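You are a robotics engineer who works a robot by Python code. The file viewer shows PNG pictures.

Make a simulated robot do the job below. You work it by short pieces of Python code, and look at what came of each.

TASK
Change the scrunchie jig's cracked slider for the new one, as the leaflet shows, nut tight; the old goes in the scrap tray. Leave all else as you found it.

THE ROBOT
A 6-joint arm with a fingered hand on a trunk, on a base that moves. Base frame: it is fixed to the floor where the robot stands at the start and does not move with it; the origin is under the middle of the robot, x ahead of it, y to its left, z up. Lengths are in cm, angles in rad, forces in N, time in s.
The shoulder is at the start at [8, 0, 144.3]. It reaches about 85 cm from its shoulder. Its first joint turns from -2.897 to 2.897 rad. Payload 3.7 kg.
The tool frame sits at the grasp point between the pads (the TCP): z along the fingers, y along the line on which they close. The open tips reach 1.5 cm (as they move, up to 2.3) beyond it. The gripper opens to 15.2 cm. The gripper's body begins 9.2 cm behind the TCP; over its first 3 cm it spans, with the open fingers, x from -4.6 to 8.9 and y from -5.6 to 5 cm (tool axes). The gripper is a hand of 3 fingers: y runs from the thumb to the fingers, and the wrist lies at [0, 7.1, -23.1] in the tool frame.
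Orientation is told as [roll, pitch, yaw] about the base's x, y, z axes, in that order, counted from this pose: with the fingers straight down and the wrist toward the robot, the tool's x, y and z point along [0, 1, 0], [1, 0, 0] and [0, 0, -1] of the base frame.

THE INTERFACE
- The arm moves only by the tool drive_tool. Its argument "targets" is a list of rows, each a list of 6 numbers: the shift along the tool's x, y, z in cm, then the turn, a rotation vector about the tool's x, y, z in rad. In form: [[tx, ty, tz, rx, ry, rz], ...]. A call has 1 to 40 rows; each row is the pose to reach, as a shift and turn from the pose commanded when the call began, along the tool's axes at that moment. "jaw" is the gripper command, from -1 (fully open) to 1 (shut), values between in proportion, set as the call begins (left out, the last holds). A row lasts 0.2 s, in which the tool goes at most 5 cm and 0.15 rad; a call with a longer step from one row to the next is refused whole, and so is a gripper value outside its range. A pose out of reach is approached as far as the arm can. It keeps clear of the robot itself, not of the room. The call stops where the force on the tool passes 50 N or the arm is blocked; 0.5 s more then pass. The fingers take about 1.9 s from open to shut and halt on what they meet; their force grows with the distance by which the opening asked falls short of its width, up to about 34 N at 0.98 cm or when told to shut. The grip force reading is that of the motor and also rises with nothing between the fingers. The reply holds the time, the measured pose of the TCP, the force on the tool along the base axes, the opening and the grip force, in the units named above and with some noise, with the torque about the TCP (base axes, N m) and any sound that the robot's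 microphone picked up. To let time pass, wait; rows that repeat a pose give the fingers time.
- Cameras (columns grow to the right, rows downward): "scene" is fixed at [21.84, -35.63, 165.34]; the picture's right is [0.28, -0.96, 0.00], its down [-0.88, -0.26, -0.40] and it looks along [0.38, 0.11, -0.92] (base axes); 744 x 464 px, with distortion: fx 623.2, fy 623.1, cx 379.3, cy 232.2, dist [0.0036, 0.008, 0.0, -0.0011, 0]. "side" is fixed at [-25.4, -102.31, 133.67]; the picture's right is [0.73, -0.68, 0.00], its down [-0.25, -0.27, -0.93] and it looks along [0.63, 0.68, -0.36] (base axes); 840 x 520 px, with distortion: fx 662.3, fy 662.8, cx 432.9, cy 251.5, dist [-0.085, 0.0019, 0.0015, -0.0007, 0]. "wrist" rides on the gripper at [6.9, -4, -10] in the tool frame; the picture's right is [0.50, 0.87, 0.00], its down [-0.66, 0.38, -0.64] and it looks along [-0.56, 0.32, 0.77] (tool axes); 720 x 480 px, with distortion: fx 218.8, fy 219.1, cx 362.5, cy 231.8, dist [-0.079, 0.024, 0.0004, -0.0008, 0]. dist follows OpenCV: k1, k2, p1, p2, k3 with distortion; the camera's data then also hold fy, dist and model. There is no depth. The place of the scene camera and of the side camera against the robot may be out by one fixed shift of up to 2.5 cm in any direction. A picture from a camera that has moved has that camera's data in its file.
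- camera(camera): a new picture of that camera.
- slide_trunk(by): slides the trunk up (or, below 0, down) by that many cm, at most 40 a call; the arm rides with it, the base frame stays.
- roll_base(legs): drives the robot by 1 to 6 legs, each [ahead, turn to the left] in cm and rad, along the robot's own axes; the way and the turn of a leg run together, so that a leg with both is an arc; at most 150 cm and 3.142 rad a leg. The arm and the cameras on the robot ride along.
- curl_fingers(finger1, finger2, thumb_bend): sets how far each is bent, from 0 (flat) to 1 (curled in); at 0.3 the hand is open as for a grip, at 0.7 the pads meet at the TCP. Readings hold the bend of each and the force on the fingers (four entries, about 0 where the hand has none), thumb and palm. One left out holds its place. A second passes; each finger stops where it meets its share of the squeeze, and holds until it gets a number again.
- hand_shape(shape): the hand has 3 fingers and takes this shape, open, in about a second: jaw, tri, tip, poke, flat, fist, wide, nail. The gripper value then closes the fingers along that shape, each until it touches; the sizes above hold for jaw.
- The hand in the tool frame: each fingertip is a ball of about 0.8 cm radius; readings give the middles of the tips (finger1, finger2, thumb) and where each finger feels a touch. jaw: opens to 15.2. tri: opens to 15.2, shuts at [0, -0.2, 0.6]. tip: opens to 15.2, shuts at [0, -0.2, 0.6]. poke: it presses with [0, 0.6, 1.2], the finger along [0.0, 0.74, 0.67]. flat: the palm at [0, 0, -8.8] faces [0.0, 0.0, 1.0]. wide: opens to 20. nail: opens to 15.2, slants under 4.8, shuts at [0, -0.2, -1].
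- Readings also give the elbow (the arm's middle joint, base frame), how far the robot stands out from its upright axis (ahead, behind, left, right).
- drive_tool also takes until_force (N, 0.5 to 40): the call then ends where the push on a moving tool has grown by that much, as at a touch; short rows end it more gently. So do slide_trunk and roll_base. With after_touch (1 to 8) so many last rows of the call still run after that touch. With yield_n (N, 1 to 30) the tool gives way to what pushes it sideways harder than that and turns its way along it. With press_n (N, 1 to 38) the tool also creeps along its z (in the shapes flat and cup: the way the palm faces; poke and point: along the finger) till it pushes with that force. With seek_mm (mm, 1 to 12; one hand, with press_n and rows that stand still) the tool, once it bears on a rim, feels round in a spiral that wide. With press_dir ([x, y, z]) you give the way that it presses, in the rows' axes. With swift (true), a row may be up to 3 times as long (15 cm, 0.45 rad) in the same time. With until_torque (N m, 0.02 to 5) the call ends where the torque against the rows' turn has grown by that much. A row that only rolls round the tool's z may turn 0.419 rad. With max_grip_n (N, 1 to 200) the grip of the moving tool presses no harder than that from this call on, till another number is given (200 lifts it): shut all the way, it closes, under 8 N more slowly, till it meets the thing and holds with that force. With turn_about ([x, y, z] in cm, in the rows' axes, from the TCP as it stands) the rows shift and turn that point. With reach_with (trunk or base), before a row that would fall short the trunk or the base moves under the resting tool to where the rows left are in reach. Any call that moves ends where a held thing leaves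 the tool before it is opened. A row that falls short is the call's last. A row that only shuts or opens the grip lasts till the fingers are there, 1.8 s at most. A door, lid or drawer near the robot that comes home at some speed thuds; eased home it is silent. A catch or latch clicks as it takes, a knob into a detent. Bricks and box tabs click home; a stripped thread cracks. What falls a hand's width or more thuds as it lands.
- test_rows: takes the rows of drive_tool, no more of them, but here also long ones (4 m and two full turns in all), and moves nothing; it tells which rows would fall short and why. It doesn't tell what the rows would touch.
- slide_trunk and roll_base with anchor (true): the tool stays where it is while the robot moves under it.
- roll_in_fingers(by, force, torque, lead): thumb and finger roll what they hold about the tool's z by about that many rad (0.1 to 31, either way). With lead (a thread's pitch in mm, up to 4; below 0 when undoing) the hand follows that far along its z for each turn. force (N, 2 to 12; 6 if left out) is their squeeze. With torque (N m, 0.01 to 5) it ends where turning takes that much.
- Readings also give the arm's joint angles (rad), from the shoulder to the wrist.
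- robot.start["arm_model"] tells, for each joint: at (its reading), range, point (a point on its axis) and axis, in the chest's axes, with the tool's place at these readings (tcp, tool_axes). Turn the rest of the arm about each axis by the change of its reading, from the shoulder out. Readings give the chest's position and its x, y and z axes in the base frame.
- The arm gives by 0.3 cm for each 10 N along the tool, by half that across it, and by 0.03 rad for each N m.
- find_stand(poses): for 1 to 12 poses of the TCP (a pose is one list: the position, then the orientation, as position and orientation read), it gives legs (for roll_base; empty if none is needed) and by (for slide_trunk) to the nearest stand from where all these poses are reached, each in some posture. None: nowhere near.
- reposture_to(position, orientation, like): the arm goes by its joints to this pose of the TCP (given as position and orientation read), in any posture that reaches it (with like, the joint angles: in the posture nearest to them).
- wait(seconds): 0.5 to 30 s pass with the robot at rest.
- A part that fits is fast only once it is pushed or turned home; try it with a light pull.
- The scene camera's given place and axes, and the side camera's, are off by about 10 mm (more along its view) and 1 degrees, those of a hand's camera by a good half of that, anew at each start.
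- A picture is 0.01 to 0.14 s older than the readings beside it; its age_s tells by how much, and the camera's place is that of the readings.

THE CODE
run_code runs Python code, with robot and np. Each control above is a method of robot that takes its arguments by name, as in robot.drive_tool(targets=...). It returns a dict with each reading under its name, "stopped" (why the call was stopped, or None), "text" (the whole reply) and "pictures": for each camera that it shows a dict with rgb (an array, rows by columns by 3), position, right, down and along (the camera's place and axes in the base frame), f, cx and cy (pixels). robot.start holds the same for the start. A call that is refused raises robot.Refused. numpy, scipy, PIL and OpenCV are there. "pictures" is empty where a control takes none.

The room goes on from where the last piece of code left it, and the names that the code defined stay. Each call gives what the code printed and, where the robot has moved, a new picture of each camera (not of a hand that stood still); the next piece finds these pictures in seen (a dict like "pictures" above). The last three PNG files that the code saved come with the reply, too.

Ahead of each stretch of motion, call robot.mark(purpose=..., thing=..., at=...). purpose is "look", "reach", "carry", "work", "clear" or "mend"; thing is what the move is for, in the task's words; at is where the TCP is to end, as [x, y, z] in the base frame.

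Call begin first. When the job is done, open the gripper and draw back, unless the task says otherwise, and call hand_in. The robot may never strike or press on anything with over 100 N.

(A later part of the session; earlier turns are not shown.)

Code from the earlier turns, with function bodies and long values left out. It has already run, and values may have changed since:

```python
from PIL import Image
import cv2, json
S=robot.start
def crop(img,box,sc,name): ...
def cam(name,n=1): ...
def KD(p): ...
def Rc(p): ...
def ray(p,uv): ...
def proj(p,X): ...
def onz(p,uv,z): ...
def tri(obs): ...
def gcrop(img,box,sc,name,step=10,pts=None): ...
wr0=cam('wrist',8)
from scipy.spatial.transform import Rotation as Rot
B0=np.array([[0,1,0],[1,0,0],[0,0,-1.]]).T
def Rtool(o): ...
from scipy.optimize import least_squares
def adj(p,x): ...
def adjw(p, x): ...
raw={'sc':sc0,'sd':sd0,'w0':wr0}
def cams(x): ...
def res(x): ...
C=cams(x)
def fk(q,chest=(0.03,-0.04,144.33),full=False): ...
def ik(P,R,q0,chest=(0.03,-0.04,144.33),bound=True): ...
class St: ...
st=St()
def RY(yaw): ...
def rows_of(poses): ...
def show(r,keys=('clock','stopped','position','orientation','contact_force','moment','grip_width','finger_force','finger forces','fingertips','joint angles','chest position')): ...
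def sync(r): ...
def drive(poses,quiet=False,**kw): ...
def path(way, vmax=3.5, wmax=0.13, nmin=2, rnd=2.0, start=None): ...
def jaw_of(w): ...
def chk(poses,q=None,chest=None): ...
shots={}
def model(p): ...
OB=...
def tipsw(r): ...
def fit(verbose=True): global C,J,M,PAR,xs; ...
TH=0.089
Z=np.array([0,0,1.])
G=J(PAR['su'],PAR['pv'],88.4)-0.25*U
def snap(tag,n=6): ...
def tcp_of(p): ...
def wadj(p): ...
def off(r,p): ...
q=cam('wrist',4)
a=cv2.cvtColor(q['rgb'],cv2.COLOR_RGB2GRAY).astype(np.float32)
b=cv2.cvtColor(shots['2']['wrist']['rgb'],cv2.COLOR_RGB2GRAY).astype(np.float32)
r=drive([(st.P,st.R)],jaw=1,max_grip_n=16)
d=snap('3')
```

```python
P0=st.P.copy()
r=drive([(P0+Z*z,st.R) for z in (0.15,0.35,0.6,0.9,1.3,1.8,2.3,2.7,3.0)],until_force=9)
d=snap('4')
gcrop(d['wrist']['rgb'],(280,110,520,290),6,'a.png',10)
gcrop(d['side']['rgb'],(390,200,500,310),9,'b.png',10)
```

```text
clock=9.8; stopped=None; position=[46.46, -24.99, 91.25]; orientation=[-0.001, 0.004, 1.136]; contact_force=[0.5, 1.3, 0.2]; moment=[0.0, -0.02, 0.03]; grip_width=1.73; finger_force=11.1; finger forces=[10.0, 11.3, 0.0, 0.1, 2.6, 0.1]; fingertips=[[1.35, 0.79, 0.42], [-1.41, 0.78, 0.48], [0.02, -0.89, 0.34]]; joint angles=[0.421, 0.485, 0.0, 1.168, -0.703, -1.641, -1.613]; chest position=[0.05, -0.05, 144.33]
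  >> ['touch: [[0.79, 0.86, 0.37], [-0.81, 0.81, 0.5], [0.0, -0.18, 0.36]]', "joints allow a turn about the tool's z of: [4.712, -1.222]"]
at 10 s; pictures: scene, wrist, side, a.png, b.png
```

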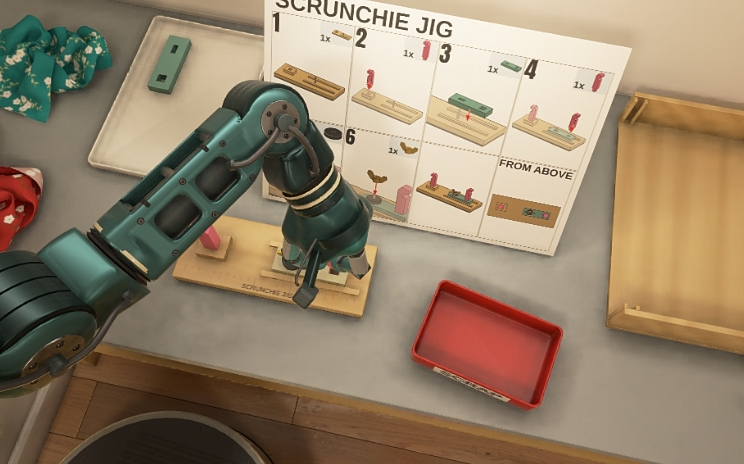

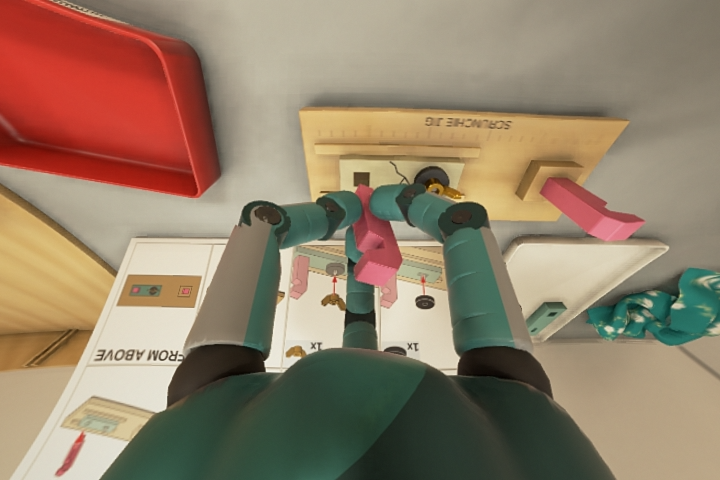

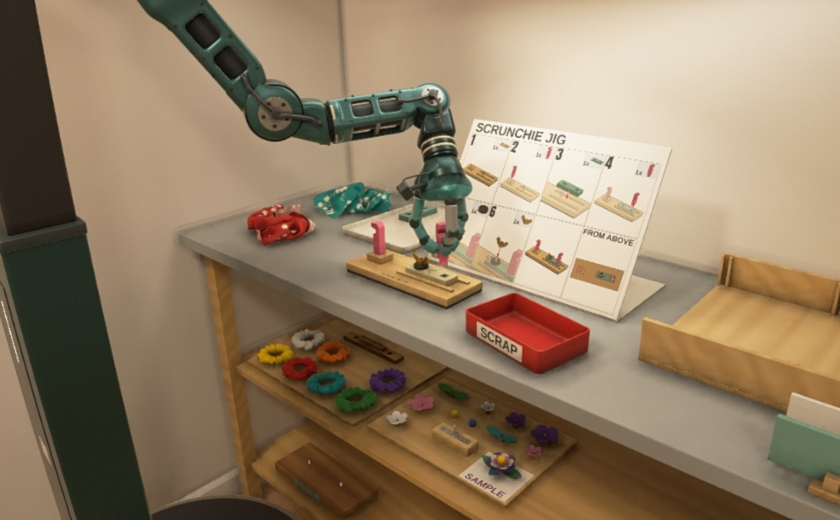

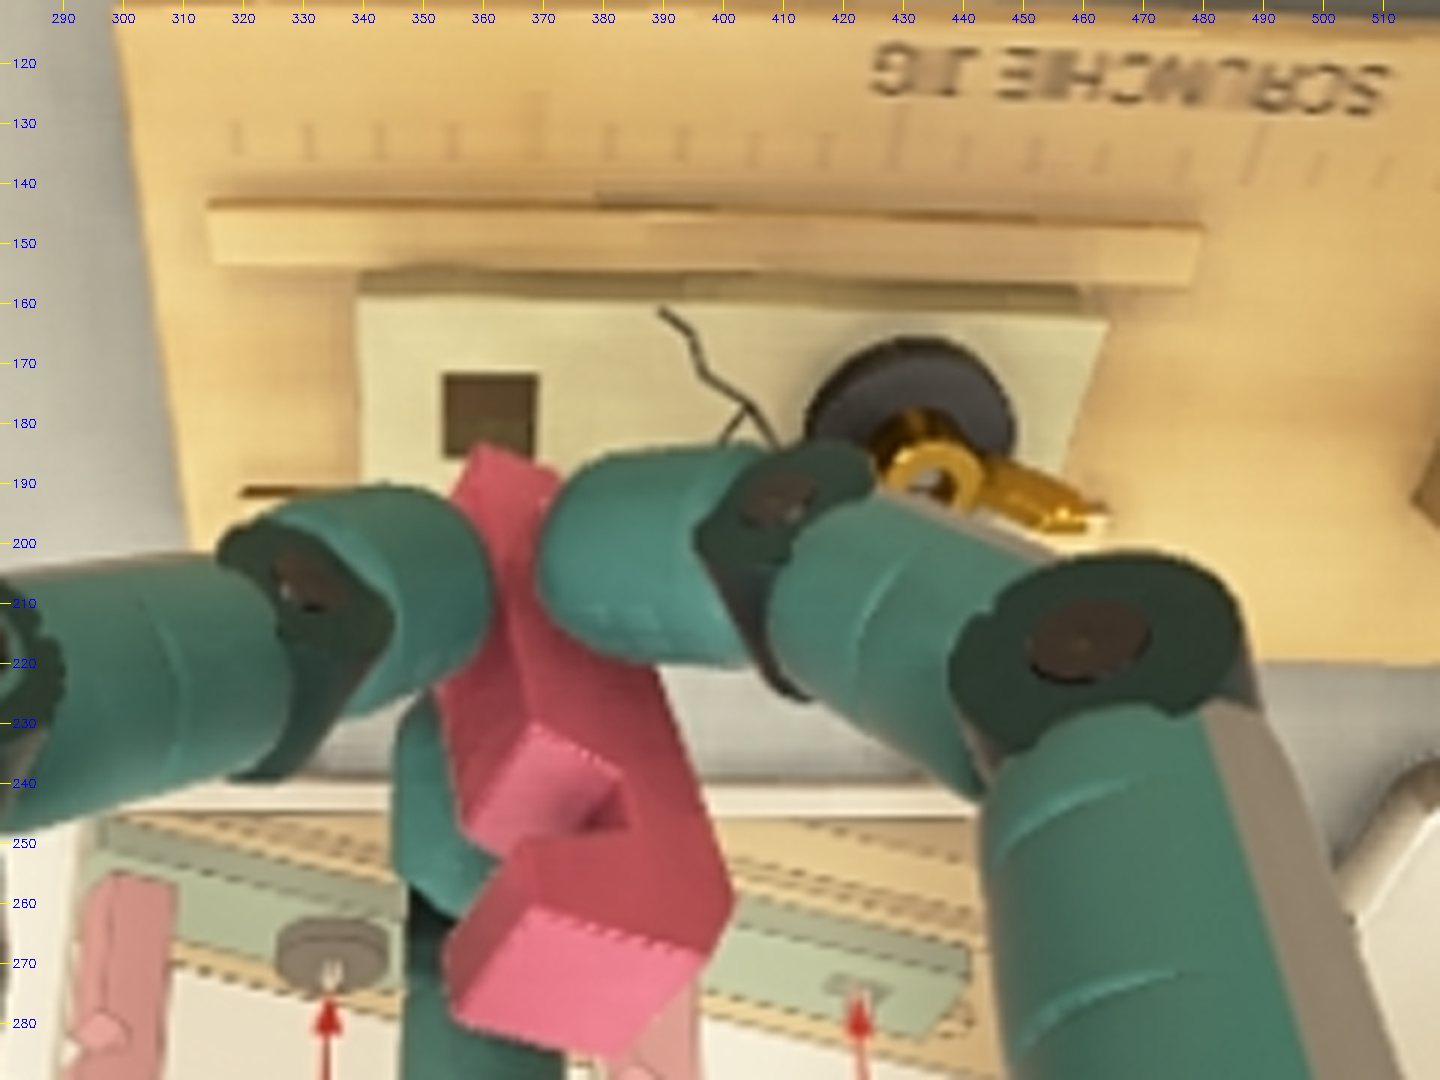

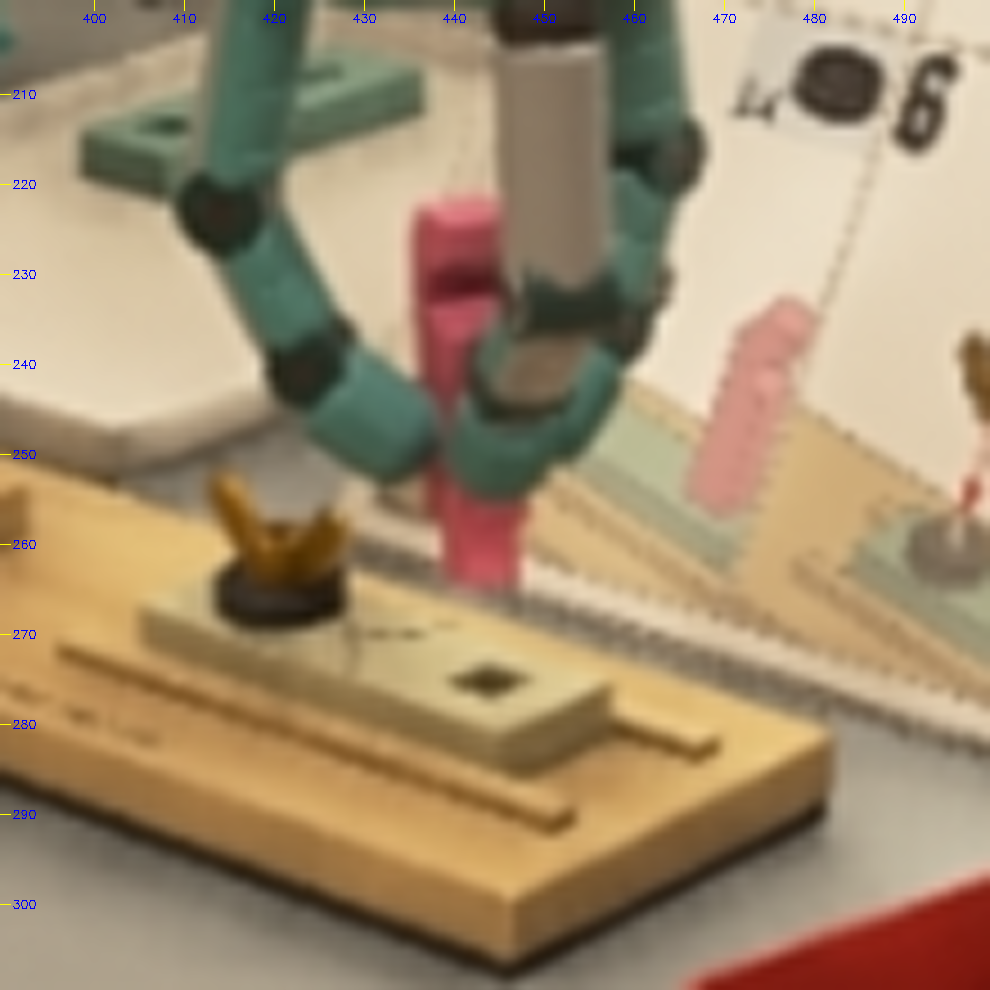

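```python
def cp(o,sc): return lambda X,Y:(o[0]+X/sc-.5,o[1]+Y/sc-.5)
a=cp((280,110),6);b=cp((500,110),6)
OB['w2']={'bNR':a(42,73),'bFR':a(171,770),'roNR':a(157,305),'roNL':a(1312,328),'riNL':a(1290,388),'sNR':a(328,412),'sNL':a(1198,428),'pbNR':a(409,489),'pbNL':a(563,491),'riFR':a(203,618),'roFR':a(208,665),
 'bNL':b(1085,118),'bFL':b(465,781),'kNR':b(406,446),'kNL':b(714,450),'kFR':b(260,668),'kbNR':b(328,397),'kbNL':b(612,402),'kbFR':b(202,616),'p2NR':b(446,519),'p2NL':b(578,519),'p2FR':b(378,618)}
OB['w4']={'roNR':a(206,210),'riNR':a(214,264),'roNL':a(1206,233),'riNL':a(1190,286),'sNR':a(356,294),'sNL':a(1110,320),'riFR':a(240,497),'hub':a(935,481)}
raw['w2']=shots['2']['wrist'];raw['w4']=shots['4']['wrist']
for c in('sc','sd','w1'):
    for k in [k for k in OB[c] if k.startswith('pt')]: OB[c].pop(k)
gcrop(shots['4']['wrist']['rgb'],(290,95,660,260),4,'a.png',10,proj(wadj(shots['4']['wrist']),list(M.values())))
def from_tcp(p,r):
    # camera pose rebuilt from the TCP reading
    R=Rtool(r['orientation']);R0=Rtool(S['orientation']);q=dict(p)
    q['position']=np.array(r['position'])+R@np.array([6.9,-4,-9.9])
    for k in('right','down','along'): q[k]=R@R0.T@np.array(wr0[k])
    return q
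print('given'); fit()
rawg=dict(raw)
for k,t in(('w1','1'),('w2','2'),('w4','4')): raw[k]=from_tcp(shots[t]['wrist'],shots[t]['r'])
raw['w0']=from_tcp(wr0,S)
print('from tcp'); fit()
print(shots['4']['r']['bend'],off(shots['4']['r'],shots['4']['wrist']))
```

```text
given
[[-0.011 -1.32  -1.909 -0.027  0.011  0.008]
 [-2.006 -1.348 -0.832  0.01   0.019  0.   ]
 [-0.133  0.317 -0.387  0.005  0.016 -0.007]]
[0.059 0.1   0.126 0.003 0.003 0.002]
{'cx': (45.842, 0.082), 'cy': (-16.839, 0.074), 'th': (0.09, 0.003), 'bu': (4.925, 0.028), 'bv': (12.969, 0.063), 'zb': (83.824, 0.163), 'ri': (1.799, 0.02), 'ro': (2.534, 0.021), 'rv0': (-11.978, 0.061), 'rv1': (1.445, 0.035), 'zr': (84.271, 0.162), 'su': (-0.002, 0.026), 'sv': (-5.042, 0.037), 'sw': (1.679, 0.023), 'sl': (4.971, 0.029), 'zs': (85.227, 0.159), 'pv': (-8.221, 0.049), 'pa': (0.713, 0.019), 'pb': (0.87, 0.015), 'zp': (91.6, 5.0), 'ph': (1.2, 5.0), 'pc': (0.3, 5.0), 'kv': (8.535, 0.047), 'ka': (1.658, 0.017), 'kb': (1.968, 0.02), 'tv': (-2.506, 0.048), 'zh': (86.895, 0.178), 'nx': (71.935, 0.309), 'ny': (10.845, 0.331), 'nth': (0.078, 0.007), 'nz': (83.7, 5.0), 'nz0': (81.72, 0.384)}
sc rms 0.28 {}
sd rms 0.48 {'pbNR': [0.2, 1.2]}
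w0 rms 0.6 {'sFR': [1.4, 0.5], 'roNR': [0.3, 1.1]}
w1 rms 0.34 {}
w2 rms 0.34 {}
w4 rms 0.47 {'sNR': [-0.2, 1.2], 'hub': [0.1, 1.1]}
  tip sd [0.4 0.3]
  tip sd [-1.5  0. ]
  tip sd [ 1.7 -0.3]
  tip sc [-4.9  1.5]
  tip w0 [-6.   1.5]
  tip w0 [-0.7  1.3]
  tip w0 [6.5 0.1]
  tip sd [ 0.8 -0.9]
  tip sd [-0.  -0.9]
  tip sc [-1.5 -1.7]
  tip w1 [ 0.6 -0.5]
from tcp
[[ 0.019 -1.01  -2.675 -0.029  0.008  0.007]
 [-1.48  -0.551 -1.483  0.011  0.016 -0.001]
 [-0.151  0.232 -0.377 -0.     0.017 -0.008]]
[0.06  0.101 0.126 0.004 0.003 0.002]
{'cx': (45.823, 0.077), 'cy': (-16.964, 0.069), 'th': (0.09, 0.003), 'bu': (4.876, 0.026), 'bv': (12.821, 0.055), 'zb': (83.924, 0.161), 'ri': (1.783, 0.019), 'ro': (2.509, 0.021), 'rv0': (-11.826, 0.054), 'rv1': (1.444, 0.035), 'zr': (84.377, 0.16), 'su': (-0.005, 0.025), 'sv': (-4.965, 0.034), 'sw': (1.662, 0.023), 'sl': (4.915, 0.027), 'zs': (85.318, 0.157), 'pv': (-8.102, 0.044), 'pa': (0.709, 0.018), 'pb': (0.862, 0.015), 'zp': (91.6, 5.0), 'ph': (1.2, 5.0), 'pc': (0.3, 5.0), 'kv': (8.454, 0.045), 'ka': (1.641, 0.017), 'kb': (1.942, 0.019), 'tv': (-2.443, 0.046), 'zh': (86.935, 0.174), 'nx': (71.589, 0.298), 'ny': (10.332, 0.305), 'nth': (0.078, 0.007), 'nz': (83.7, 5.0), 'nz0': (81.969, 0.379)}
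sc rms 0.28 {}
sd rms 0.48 {'pbNR': [0.1, 1.1]}
w0 rms 0.53 {'sFR': [1.1, 0.5]}
w1 rms 0.34 {}
w2 rms 0.35 {'kbFR': [-0.4, -1.1]}
w4 rms 0.43 {}
  tip sd [0.3 0.2]
  tip sd [-0.7  0.3]
  tip sd [ 1.2 -0.1]
  tip sc [-2.7  2.9]
  tip w0 [-6.8  1.7]
  tip w0 [-0.6 -0. ]
  tip w0 [ 8.1 -0.2]
  tip sd [ 0.7 -1.1]
  tip sd [ 0.2 -1.1]
  tip sc [-1. -2.]
  tip w1 [0.8 1. ]
[0.67, 0.67, 0.67] (array([ 6.926, -4.121, -9.961]), array([-0.001, -0.002,  0.001]))
at 10 s; pictures: a.png
```

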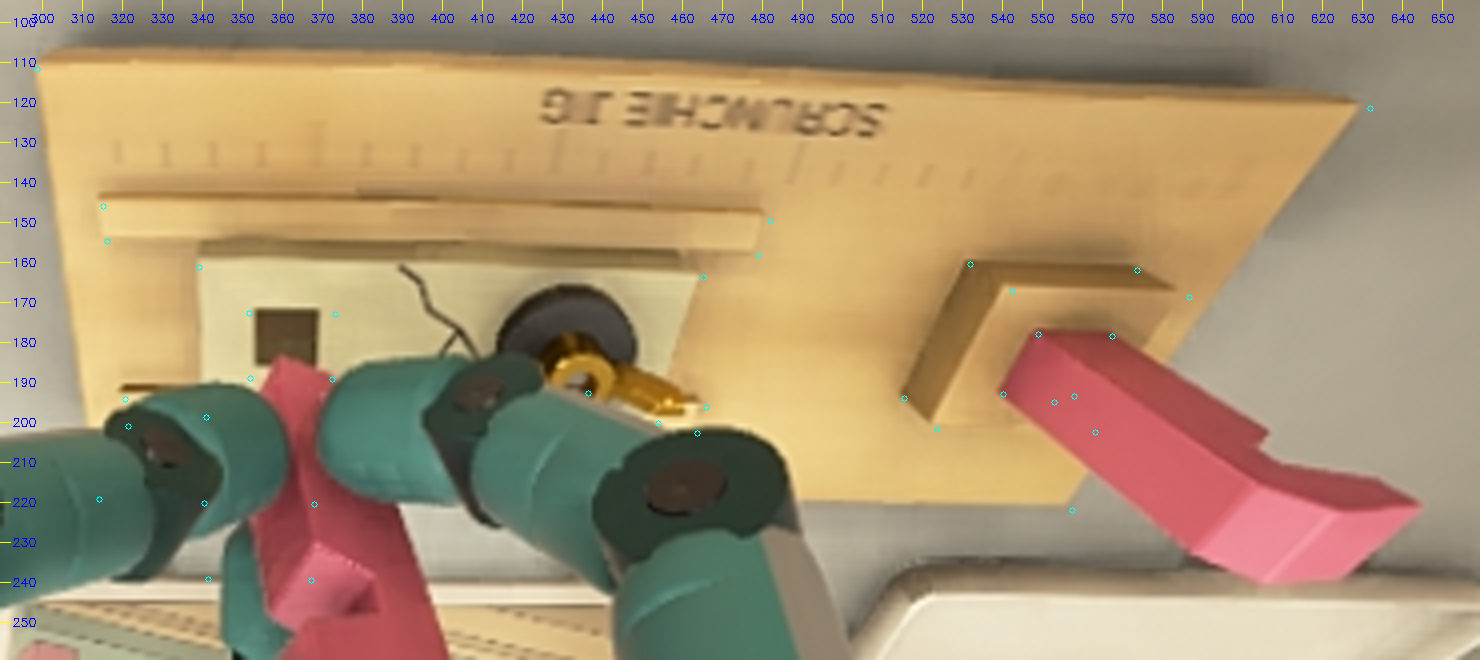

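```python
raw.update(rawg)
c4=cp((290,95),4)
OB['w4'].update({'bNR':c4(37,63),'bNL':c4(1360,100),'bFL':c4(1068,504),'kNR':c4(1004,285),'kNL':c4(1176,289),'kFR':c4(930,424),'kbNR':c4(968,260),'kbFR':c4(903,397),'p2NR':c4(1036,329),'p2NL':c4(1115,330),'p2FR':c4(1003,394)})
fit(False)
def toJ(P):
    c,s=np.cos(PAR['th']),np.sin(PAR['th']);d=np.array(P)-[PAR['cx'],PAR['cy'],0]
    return np.array([c*d[0]+s*d[1],-s*d[0]+c*d[1],d[2]])
for uv in (a(66,224),a(187,225),a(530,226),a(958,232),a(1380,250),b(427,255),b(820,262)): print('tick',toJ(onz(C['w2'],uv,PAR['zb'])))
for uv in (a(442,373),a(539,375),a(443,458)): print('socket',toJ(onz(C['w4'],uv,PAR['zs'])))
def onu(p,uv,u):
    o,d=ray(p,uv);Uv=J(1,0,0)-J(0,0,0); t=(u-toJ(o)[0])/(d@Uv); return toJ(o+t*d)
prof={'baseH':(409,489),'baseB':(563,491),'lip':(391,703),'notch':(476,727),'hookLo':(331,812),'hookTop':(324,875),'topB':(522,886),'chamf':(588,830)}
PR={}
for k,uv in prof.items():
    q=onu(C['w2'],a(*uv),-PAR['pa']); PR[k]=(-(q[1]-PAR['pv']),q[2]-PAR['zs']); print(k,np.round(PR[k],2))
for k,uv in {'lip':(928,722),'hookLo':(1180,828),'hookTop':(1320,895),'topB':(1130,903),'chamf':(935,838)}.items():
    q=onu(C['w2'],b(*uv),-PAR['pa']); print('fixed',k,round(q[1]-PAR['kv'],2),round(q[2]-PAR['zs'],2))
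for k,uv in {'hookTop':(334,995),'topB':(520,1018)}.items():
    q=onu(C['w2'],a(*uv),PAR['pa']); print('far',k,round(-(q[1]-PAR['pv']),2),round(q[2]-PAR['zs'],2))
```

```text
[[-0.053 -1.278 -1.935 -0.027  0.01   0.008]
 [-2.021 -1.318 -0.808  0.01   0.019 -0.   ]
 [-0.131  0.335 -0.372  0.006  0.016 -0.007]]
[0.059 0.099 0.126 0.003 0.003 0.002]
{'cx': (45.847, 0.082), 'cy': (-16.844, 0.074), 'th': (0.09, 0.003), 'bu': (4.93, 0.027), 'bv': (12.957, 0.064), 'zb': (83.816, 0.164), 'ri': (1.801, 0.02), 'ro': (2.535, 0.021), 'rv0': (-11.974, 0.061), 'rv1': (1.455, 0.034), 'zr': (84.255, 0.163), 'su': (0.003, 0.025), 'sv': (-5.036, 0.037), 'sw': (1.684, 0.023), 'sl': (4.971, 0.029), 'zs': (85.219, 0.16), 'pv': (-8.213, 0.049), 'pa': (0.724, 0.017), 'pb': (0.867, 0.015), 'zp': (91.6, 5.0), 'ph': (1.2, 5.0), 'pc': (0.3, 5.0), 'kv': (8.537, 0.047), 'ka': (1.659, 0.016), 'kb': (1.966, 0.019), 'tv': (-2.5, 0.047), 'zh': (86.884, 0.179), 'nx': (71.951, 0.31), 'ny': (10.845, 0.333), 'nth': (0.078, 0.007), 'nz': (83.7, 5.0), 'nz0': (81.699, 0.385)}
tick [ -3.301 -12.985  83.816]
tick [ -3.286 -11.614  83.816]
tick [-3.304 -7.755 83.816]
tick [-3.353 -2.881 83.816]
tick [-3.338  2.199 83.816]
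tick [-3.458  6.781 83.816]
tick [-3.464 11.63  83.816]
socket [-0.704 -8.89  85.219]
socket [-0.692 -7.591 85.219]
socket [ 0.562 -8.89  85.219]
baseH [0.9  0.01]
baseB [-0.88  0.02]
lip [0.88 4.  ]
notch [0.09 4.34]
hookLo [1.29 5.47]
hookTop [1.28 6.19]
topB [-0.28  6.3 ]
chamf [-0.84  5.66]
fixed lip 0.87 4.01
fixed hookLo 1.2 5.5
fixed hookTop 1.13 6.28
fixed topB -0.33 6.42
fixed chamf -0.95 5.67
far hookTop 1.29 6.22
far topB -0.3 6.45
at 10 s; pictures: none, as the robot has not moved
```

```python
# peg frame: x = across (near face at -pa when hook points to -y), y = -hook direction, z up from the shoulder
pa=0.724
PP={'baseH':(0.88,0),'baseB':(-0.88,0),'lip':(0.88,4.0),'notch':(0.09,4.34),'hookLo':(1.29,5.47),'hookTop':(1.28,6.2),'topB':(-0.29,6.37),'chamf':(-0.86,5.66)}
def pegpt(k):
    n,s=k.split('_'); h,z=PP[n]; return np.array([-pa if s=='n' else pa,-h,z])
def fitpose(p,pts,P0,R0,extra=None):
    def f(x):
        R=Rot.from_rotvec(x[3:]).as_matrix()@R0
        r=(proj(p,[P0+x[:3]+R@q for q,uv in pts])-np.array([uv for q,uv in pts])).ravel()/0.5
        if extra: r=np.r_[r,extra(P0+x[:3],R)]
        return r
    s=least_squares(f,np.zeros(6),loss='soft_l1')
    sd=np.sqrt(np.diag(np.linalg.pinv(s.jac.T@s.jac)))
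    return P0+s.x[:3],Rot.from_rotvec(s.x[3:]).as_matrix()@R0,s.fun*.5,sd
o4={'hookTop_n':(528,906),'hookTop_f':(455,1015),'topB_n':(703,957),'topB_f':(613,1061),'chamf_n':(735,900),'hookLo_n':(513,845),'hookLo_f':(445,952),'lip_n':(535,721),'lip_f':(461,828),'notch_n':(628,778),'baseH_n':(481,440)}
Rz=lambda t:Rot.from_euler('z',t).as_matrix()
Pp,Rp,e,sd=fitpose(C['w4'],[(pegpt(k),a(*v)) for k,v in o4.items()],J(0,-8.2,88.2),Rz(TH-0.5))
print(Pp,Rot.from_matrix(Rp).as_euler('xyz'),'axis',Rp[:,2]);print(e.round(1),sd)
r4=shots['4']['r'];Rt=Rtool(r4['orientation']);Pt=np.array(r4['position'])
print('in tool',Rt.T@(Pp-Pt),Rt.T@Rp)
for t in r4['touch']: print('touch in peg',Rp.T@(Pt+Rt@np.array(t)-Pp))
def pegwire(Pp,Rp,ten=1.2,tw=.56):
    L=[pegpt(n+s) for n in PP for s in('_n','_f')]+[np.array([sx*tw,sy*tw,-ten]) for sx in(-1,1) for sy in(-1,1)]
    return [Pp+Rp@q for q in L]
gcrop(shots['4']['side']['rgb'],(415,210,475,285),14,'a.png',10,proj(C['sd'],pegwire(Pp,Rp)))
gcrop(shots['4']['wrist']['rgb'],(330,165,420,295),8,'b.png',10,proj(C['w4'],pegwire(Pp,Rp)))
```

```text
[ 46.335 -24.702  88.538] [-0.163  0.06  -0.338] axis [0.109 0.134 0.985]
[ 0.1  1.8 -0.5  0.1  0.1  1.2  0.6 -1.   0.7  0.7  0.2 -0.4 -0.5 -1.5
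 -0.3  0.2  0.8 -0.9 -2.  -1.6 -0.1  3.7] [0.174 0.042 0.086 0.007 0.031 0.018]
in tool [0.237 0.219 2.711] [[-0.994  0.105 -0.044]
 [ 0.097  0.982  0.164]
 [ 0.06   0.158 -0.986]]
touch in peg [-0.628  0.317  2.388]
touch in peg [0.964 0.12  2.322]
touch in peg [ 0.055 -0.789  2.262]
at 10 s; pictures: a.png, b.png
```

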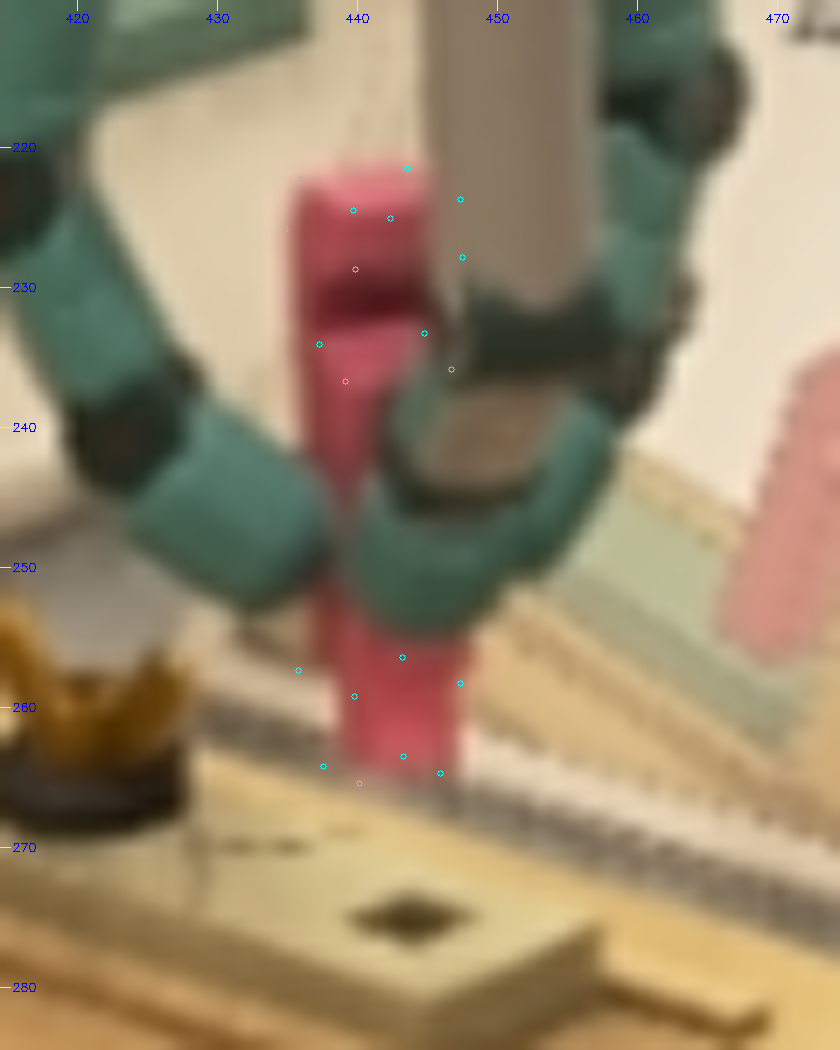

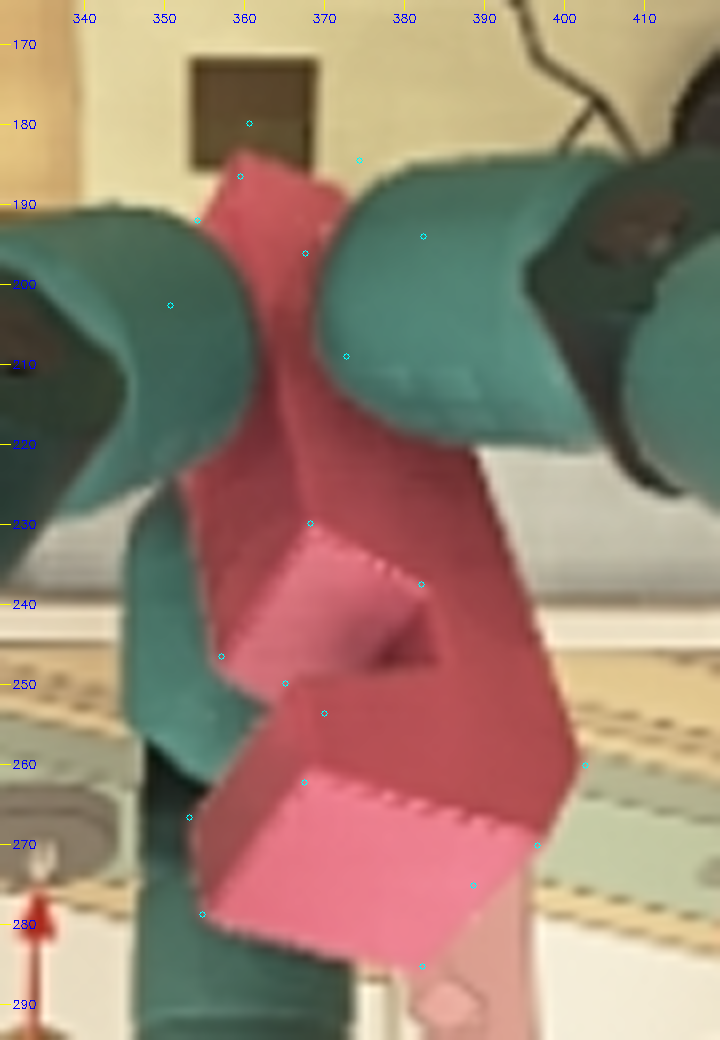

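```python
from scipy.ndimage import map_coordinates, gaussian_filter
def edge_samples(p,segs3,rad=2.0,step=1.5,bad=None,gmin=4,trim=0.08,sig=0.6):
    img=gaussian_filter(p['rgb'].astype(float),(sig,sig,0)); out=[]
    ts=np.arange(-rad-1,rad+1.01,0.25)
    for si,(A,B) in enumerate(segs3):
        uv=proj(p,[A,B]);L=np.linalg.norm(uv[1]-uv[0]);n=max(2,int(L/step))
        tr=max(trim,min(.35,1.2/max(L,1e-3)))
        for t in np.linspace(tr,1-tr,n):
            q=proj(p,[A+(B-A)*t,A+(B-A)*(t+.01)]);d=q[1]-q[0];d/=np.linalg.norm(d);nn=np.array([-d[1],d[0]])
            pts=q[0]+ts[:,None]*nn
            if pts.min()<1 or pts[:,0].max()>img.shape[1]-2 or pts[:,1].max()>img.shape[0]-2: continue
            if bad is not None and bad[np.round(pts[:,1]).astype(int),np.round(pts[:,0]).astype(int)].any(): continue
            pr=np.stack([map_coordinates(img[...,c],[pts[:,1],pts[:,0]],order=1) for c in range(3)],1)
            g=np.linalg.norm(pr[4:]-pr[:-4],axis=1);tt=ts[2:-2];i=int(np.argmax(g))
            if i<1 or i>len(g)-2 or g[i]<gmin: continue
            lo,hi=max(0,i-3),min(len(g),i+4);w=np.maximum(g[lo:hi]-.7*g[i],0)
            out.append((si,t,q[0]+nn*(w@tt[lo:hi])/w.sum(),nn,g[i]))
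    return out
def edge_res(p,segs3,smp):
    if not smp: return np.zeros(0)
    Q=proj(p,[segs3[si][0]+(segs3[si][1]-segs3[si][0])*t for si,t,_,_,_ in smp])
    return np.einsum('ij,ij->i',Q-np.array([s[2] for s in smp]),np.array([s[3] for s in smp]))
def teal(p,dil=1):
    i=p['rgb'].astype(int); m=((i[...,1]-i[...,0]>12)&(i[...,2]-i[...,0]>6))
    return cv2.dilate(m.astype(np.uint8),np.ones((2*dil+1,2*dil+1),np.uint8))>0
def overlay(p,box,sc,name,segs3,smp=None,step=10):
    gcrop(p['rgb'],box,sc,name,step); im=np.array(Image.open(name))
    T=lambda uv:tuple(np.round((np.array(uv)-box[:2]+.5)*sc).astype(int).tolist())
    for A,B in segs3:
        q=proj(p,[A+(B-A)*t for t in np.linspace(0,1,8)])
        for u,v in zip(q[:-1],q[1:]): cv2.line(im,T(u),T(v),(0,255,255),1,cv2.LINE_AA)
    for s in smp or []: cv2.circle(im,T(s[2]),2,(255,255,255),-1)
    Image.fromarray(im).save(name)
def ppt(k,ten=1.2,tw=.56):
    if k.startswith('ten'): # tenH_n, tenB_f (bottom) ; ten0H_n (at shoulder)
        n,s=k.split('_'); return np.array([-tw if s=='n' else tw,-tw if n[-1]=='H' else tw,0 if '0' in n else -ten])
    return pegpt(k)
Ew=[('lip_n','baseH_n'),('lip_f','baseH_f'),('chamf_n','baseB_n'),('lip_n','lip_f'),('lip_n','notch_n'),('hookTop_n','hookTop_f'),('hookTop_n','topB_n'),('hookTop_f','topB_f'),('topB_n','topB_f'),('topB_n','chamf_n'),('hookLo_n','hookLo_f'),('hookLo_f','hookTop_f'),('tenH_n','tenH_f'),('tenH_n','tenB_n')]
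Es=[('chamf_n','baseB_n'),('ten0B_n','tenB_n'),('ten0H_f','tenH_f'),('tenH_n','tenH_f')]
views=[(C['w4'],Ew,teal(C['w4']),1),(C['sd'].copy(),Es,teal(shots['4']['side']),1)]; views[1][0]['rgb']=shots['4']['side']['rgb']
xv=np.array([0,0,0,0,0,0,1.2,.56,0,0]);Pp0,Rp0=Pp,Rp
def segs(x,E):
    R=Rot.from_rotvec(x[3:6]).as_matrix()@Rp0;return [(Pp0+x[:3]+R@ppt(a_,x[6],x[7]),Pp0+x[:3]+R@ppt(b_,x[6],x[7])) for a_,b_ in E]
def shifted(p,x): 
    q=dict(p);q['cx']=p['cx']+x[8];q['cy']=p['cy']+x[9];return q
for it,rad in enumerate((4,3,2,1.5,1.5)):
    vs=[views[0][0],shifted(views[1][0],xv)]
    sm=[edge_samples(p,segs(xv,v[1]),rad,bad=v[2]) for p,v in zip(vs,views)]
    def f(x):
        R=Rot.from_rotvec(x[3:6]).as_matrix()@Rp0;T=[R.T@(Pt+Rt@np.array(t)-Pp0-x[:3]) for t in r4['touch']]
        return np.r_[edge_res(views[0][0],segs(x,Ew),sm[0])/.4,edge_res(shifted(views[1][0],x),segs(x,Es),sm[1])/.3,(T[0][0]+T[1][0])/.2,(T[2][1]+.88)/.1,(x[6]-1.2)/.2,(x[7]-.58)/.04,x[8]/.7,x[9]/.7]
    s=least_squares(f,xv,loss='soft_l1');xv=s.x
Pp=Pp0+xv[:3];Rp=Rot.from_rotvec(xv[3:6]).as_matrix()@Rp0
print(xv,np.sqrt(np.diag(np.linalg.inv(s.jac.T@s.jac))),np.sqrt(np.mean(s.fun**2)))
print(Pp,Rot.from_matrix(Rp).as_euler('xyz'),'axis',Rp[:,2],'in tool',Rt.T@(Pp-Pt))
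for t in r4['touch']: print('touch in peg',Rp.T@(Pt+Rt@np.array(t)-Pp))
overlay(views[0][0],(330,165,420,295),8,'a.png',segs(xv,Ew),sm[0])
overlay(shifted(views[1][0],xv),(415,210,475,285),14,'b.png',segs(xv,Es+Ew),sm[1])
```

```text
[ 0.285 -0.062  0.087 -0.01  -0.071 -0.023  1.431  0.553  0.031  2.109] [0.031 0.014 0.025 0.002 0.005 0.006 0.073 0.016 0.139 0.469] 1.2306449467810487
[ 46.62  -24.764  88.624] [-0.148 -0.011 -0.36 ] axis [0.042 0.142 0.989] in tool [-0.048  0.283  2.625]
touch in peg [-0.77   0.306  2.331]
touch in peg [0.82  0.16  2.162]
touch in peg [-0.059 -0.778  2.176]
at 10 s; pictures: a.png, b.png
```

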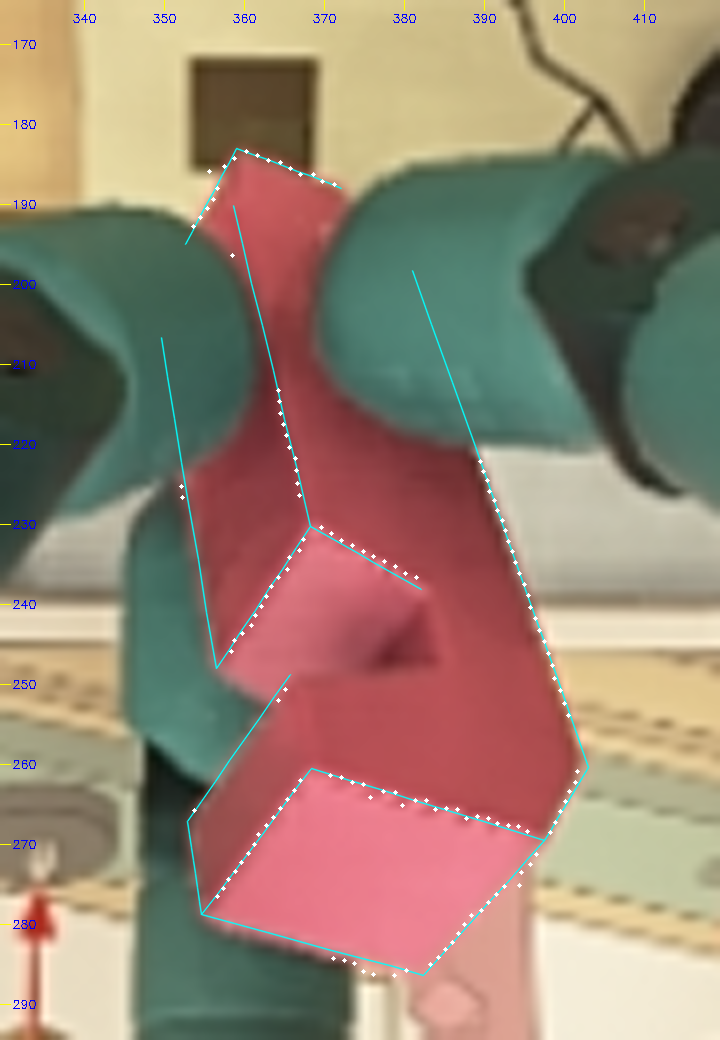

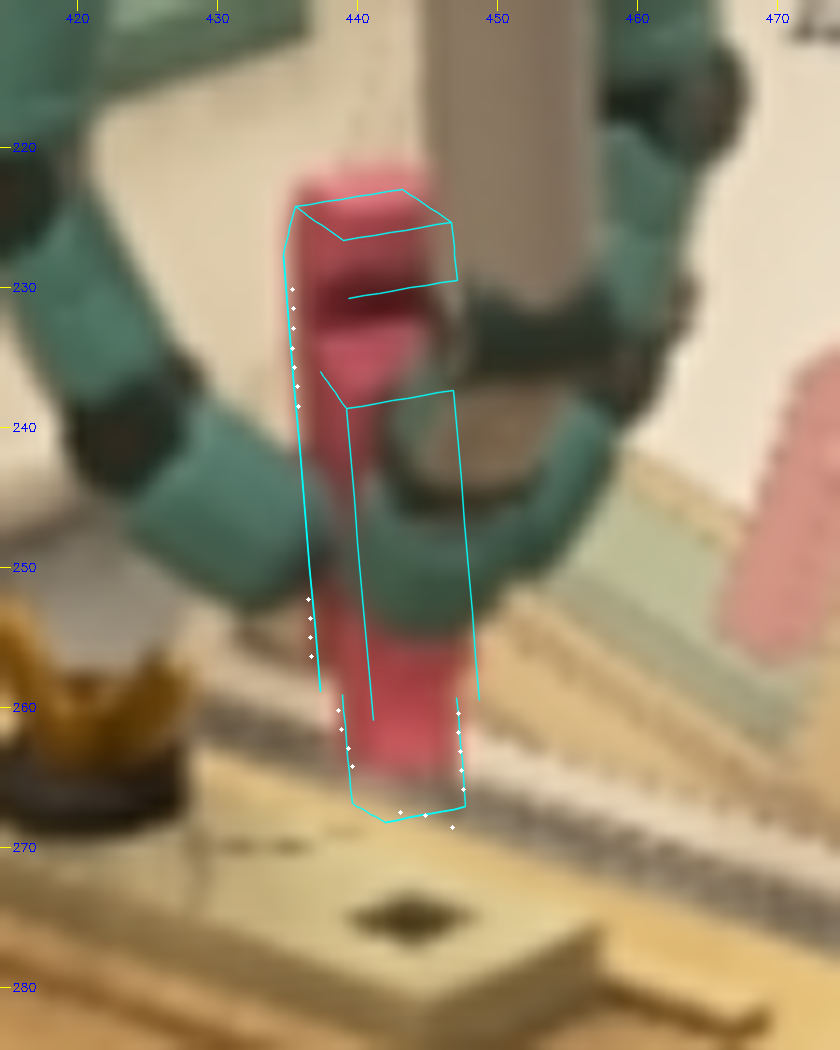

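```python
TH=0.09;U=np.array([np.cos(TH),np.sin(TH),0]);V=np.array([-np.sin(TH),np.cos(TH),0])
Rp=Rot.from_rotvec([0,0.012,0]).as_matrix()@Rp
pegT=(Rt.T@(Pp-Pt),Rt.T@Rp)   # peg pose in the tool
def tool_for(objT,Pobj,Robj):
    R=Robj@objT[1].T; return np.array(Pobj)-R@objT[0],R
PEGY=0.70
Pg,Rg=tool_for(pegT,(43,3,82.2+1.35+0.8),Rz(PEGY))
print(Pg,Rot.from_matrix(Rg@B0.T).as_euler('xyz'))
def slerp(Ra,Rb,t): return Rot.from_rotvec(Rot.from_matrix(Rb@Ra.T).as_rotvec()*t).as_matrix()@Ra
pp=path([((43.5,-21,94),slerp(st.R,Rg,.15)),((40.8,-8,94),slerp(st.R,Rg,.6)),(Pg+[-.3,-.3,4.5],Rg),(Pg,Rg)],vmax=3.0,wmax=.1,rnd=2.5)
chk(pp[::3]); t=robot.test_rows(targets=rows_of(pp))['text'];print(t)
assert 'every row' in t
robot.mark(purpose='carry',thing="hook peg: stand it on the table for the moment",at=(Pg-0.8*Z).round(2).tolist())
r=drive(pp)
d=snap('5')
Rt5=Rtool(r['orientation']);Pt5=np.array(r['position'])
def pegsegs(P,R,E,ten=1.35): return [(P+R@ppt(a_,ten),P+R@ppt(b_,ten)) for a_,b_ in E]
overlay(wadj(d['wrist']),(330,165,420,295),8,'a.png',pegsegs(Pt5+Rt5@pegT[0],Rt5@pegT[1],Ew))
gcrop(d['side']['rgb'],(290,190,400,290),9,'b.png',10,proj(C['sd'],pegwire(Pt5+Rt5@pegT[0],Rt5@pegT[1],1.35)))
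```

```text
[43.372  2.446 86.905] [ 0.01  -0.148  2.196]
[ 45.826 -24.312  91.85 ] [ 0.002 -0.003  1.164] [ 0.415  0.448  1.25  -0.698 -1.665 -1.66 ] 0.0
[ 42.921 -18.212  94.   ] [ 0.017 -0.034  1.397] [ 0.32   0.266  1.627 -0.67  -1.748 -1.896] 0.0
[ 41.307 -10.44   94.   ] [ 0.025 -0.075  1.681] [ 0.151  0.134  1.82  -0.616 -1.753 -2.02 ] 0.0
[41.846 -3.331 92.806] [ 0.021 -0.116  1.966] [-0.028  0.098  1.828 -0.549 -1.691 -2.08 ] 0.0
[43.176  2.209 89.69 ] [ 0.01  -0.148  2.196] [-0.158  0.114  1.693 -0.489 -1.548 -2.096] 0.0
every row is in reach
fingertips at the last pose, as now bent (base frame): [[41.8, 2.4, 86.6], [44.0, 4.0, 86.4], [43.9, 1.8, 86.4]]
clock=13.3; stopped=None; position=[43.45, 2.44, 86.7]; orientation=[0.014, -0.148, 2.188]; contact_force=[-0.9, 0.0, -0.4]; moment=[-0.02, -0.01, -0.01]; grip_width=1.65; finger_force=15.8; finger forces=[15.7, 16.3, 0.0, 0.0, 3.4, 0.1]; fingertips=[[1.22, 0.69, 0.43], [-1.29, 0.8, 0.35], [0.02, -0.93, 0.37]]; joint angles=[-0.164, 0.122, 0.0, 1.574, -0.497, -1.459, -2.033]; chest position=[0.03, -0.02, 144.34]
  >> ['touch: [[0.78, 0.81, 0.46], [-0.85, 0.72, 0.4], [0.0, -0.13, 0.38]]', "joints allow a turn about the tool's z of: [1.047, -0.698]"]
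at 13 s; pictures: scene, wrist, side, a.png, b.png
```

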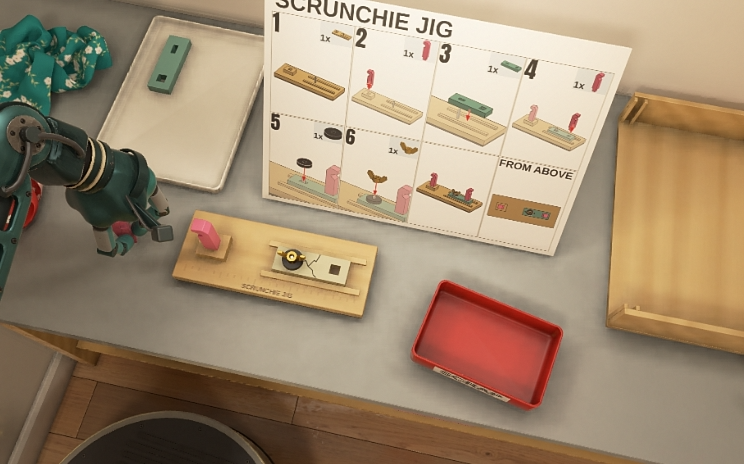

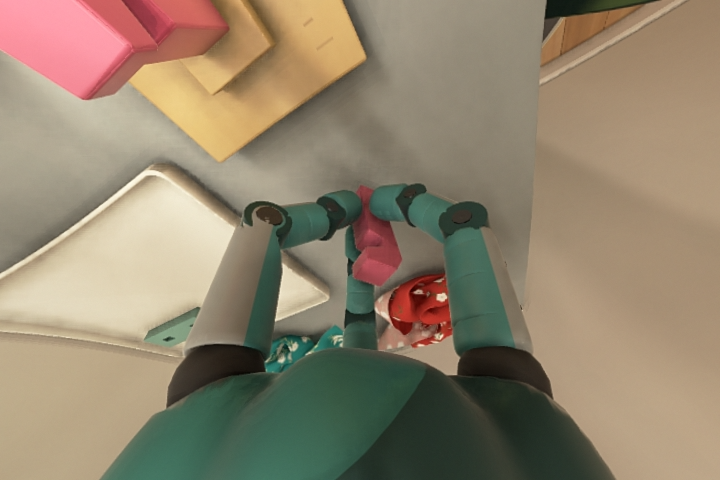

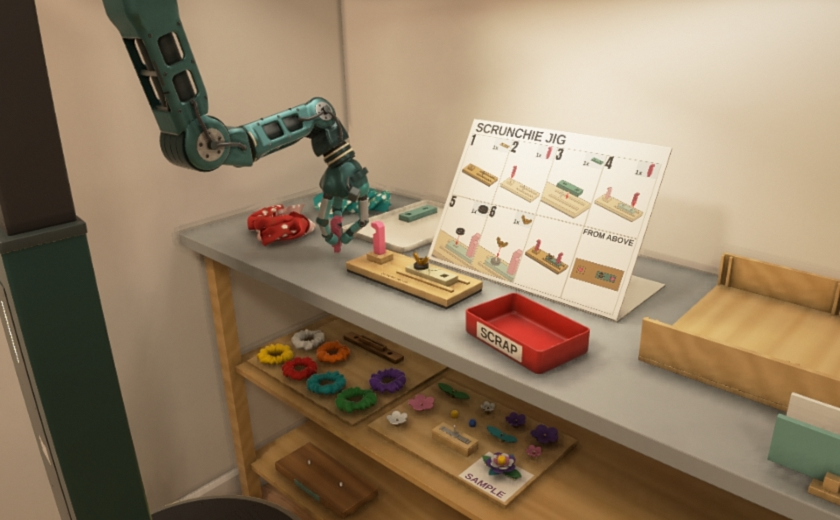

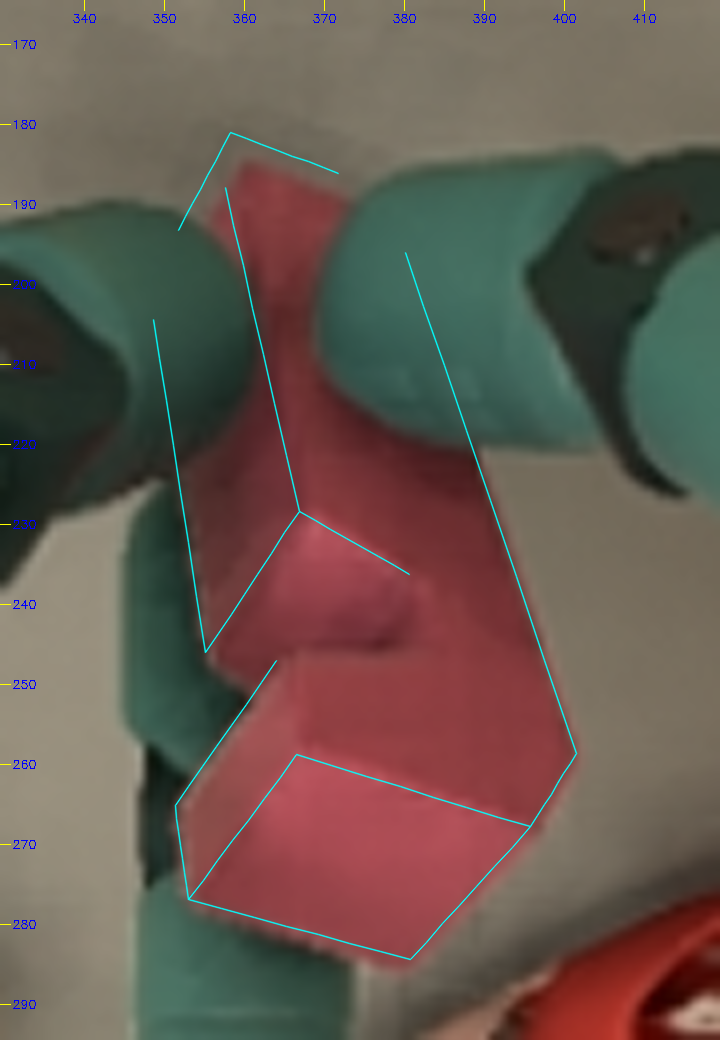

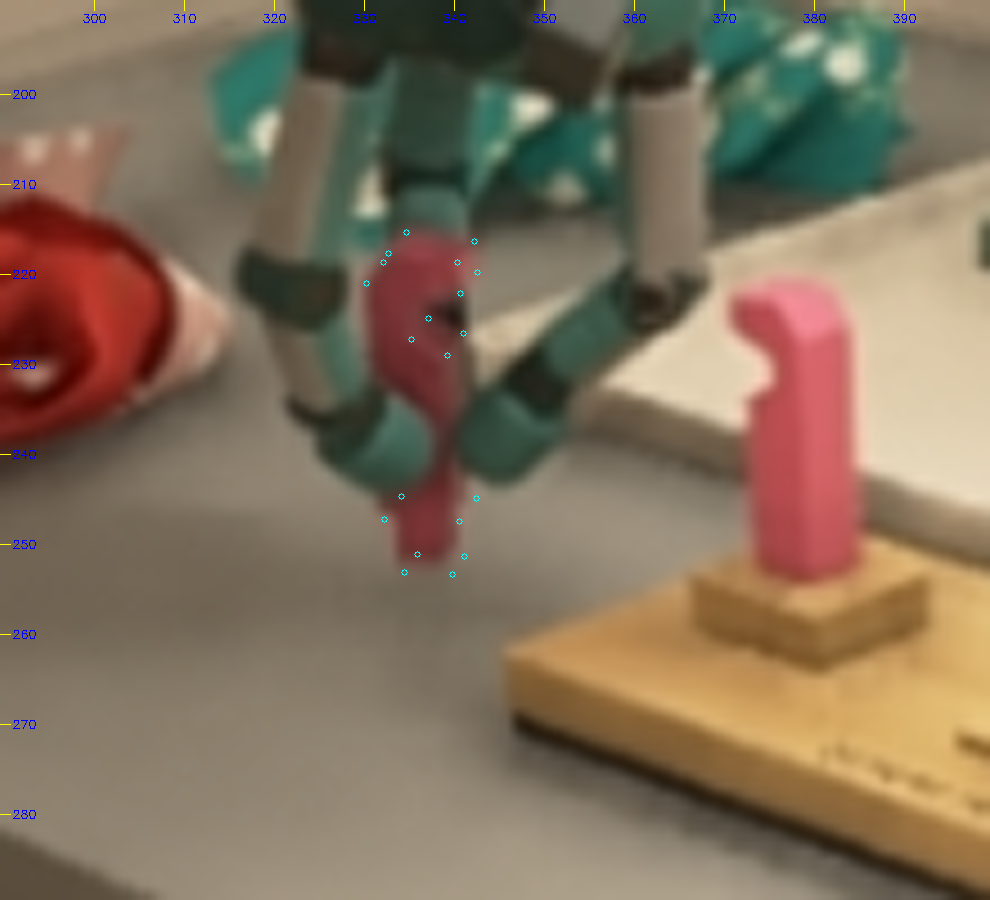

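```python
def sadj(d,c):
    q=dict(C['sc' if c=='scene' else 'sd']);q['rgb']=d[c]['rgb'];return q
def fit_edges(views,P0,R0,extra=None,rads=(3,2,1.5,1.5),free=(0,1,2,3,4,5),shift=0.7):
    # views: (camera, object-frame segments, bad mask, sigma, may_shift)
    nf=len(free);ns=[i for i,v in enumerate(views) if v[4]]
    def un(y):
        x=np.zeros(6);x[list(free)]=y[:nf]
        P=P0+x[:3];R=Rot.from_rotvec(x[3:]).as_matrix()@R0;ps=[]
        for i,v in enumerate(views):
            q=dict(v[0])
            if i in ns: j=nf+2*ns.index(i);q['cx']+=y[j];q['cy']+=y[j+1]
            ps.append(q)
        return P,R,ps,[[(P+R@A,P+R@B) for A,B in v[1]] for v in views]
    y=np.zeros(nf+2*len(ns))
    for rad in rads:
        P,R,ps,sg=un(y);sm=[edge_samples(p,s_,rad,bad=v[2]) for p,s_,v in zip(ps,sg,views)]
        def f(y):
            P,R,ps,sg=un(y)
            return np.concatenate([edge_res(p,s_,m)/v[3] for p,s_,m,v in zip(ps,sg,sm,views)]+[y[nf:]/shift]+([np.atleast_1d(extra(P,R))] if extra else []))
        s=least_squares(f,y,loss='cauchy');y=s.x
    P,R,ps,sg=un(y)
    print('n',[len(m) for m in sm],'med',np.median(np.abs(s.fun)).round(2),'sd',np.sqrt(np.diag(np.linalg.pinv(s.jac.T@s.jac)))[:nf],'shift',y[nf:])
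    return P,R,ps,sg,sm
PE=lambda E,ten=1.3:[(ppt(a_,ten),ppt(b_,ten)) for a_,b_ in E]
w=wadj(d['wrist']);sdv=sadj(d,'side')
def ex(P,R):
    T=[R.T@(Pt5+Rt5@np.array(t)-P) for t in r['touch']]; return [(T[0][0]+T[1][0])/.25,(T[2][1]+.8)/.15]
Es5=[('chamf_n','baseB_n'),('ten0B_n','tenB_n'),('ten0H_f','tenH_f'),('tenH_n','tenB_n'),('lip_f','baseH_f'),('topB_f','hookTop_f'),('topB_n','topB_f')]
P5,R5,ps,sg,sm=fit_edges([(w,PE(Ew),teal(w),.4,False),(sdv,PE(Es5),teal(sdv,0),.3,True)],Pt5+Rt5@pegT[0],Rt5@pegT[1],ex,shift=1.5)
print(P5,'axis',R5[:,2],Rot.from_matrix(R5).as_euler('xyz'))
overlay(ps[0],(330,165,420,295),8,'a.png',sg[0],sm[0]);overlay(ps[1],(315,205,360,260),16,'b.png',sg[1],sm[1])
gcrop(d['scene']['rgb'],(85,190,175,270),10,'c.png',10,proj(C['sc'],pegwire(P5,R5,1.3)))
```

```text
n [137, 25] med 0.48 sd [0.009 0.025 0.03  0.003 0.002 0.008] shift [-0.117 -0.355]
[43.061  3.135 84.286] axis [-0.002 -0.043  0.999] [ 0.034 -0.028  0.645]
at 13 s; pictures: a.png, b.png, c.png
```

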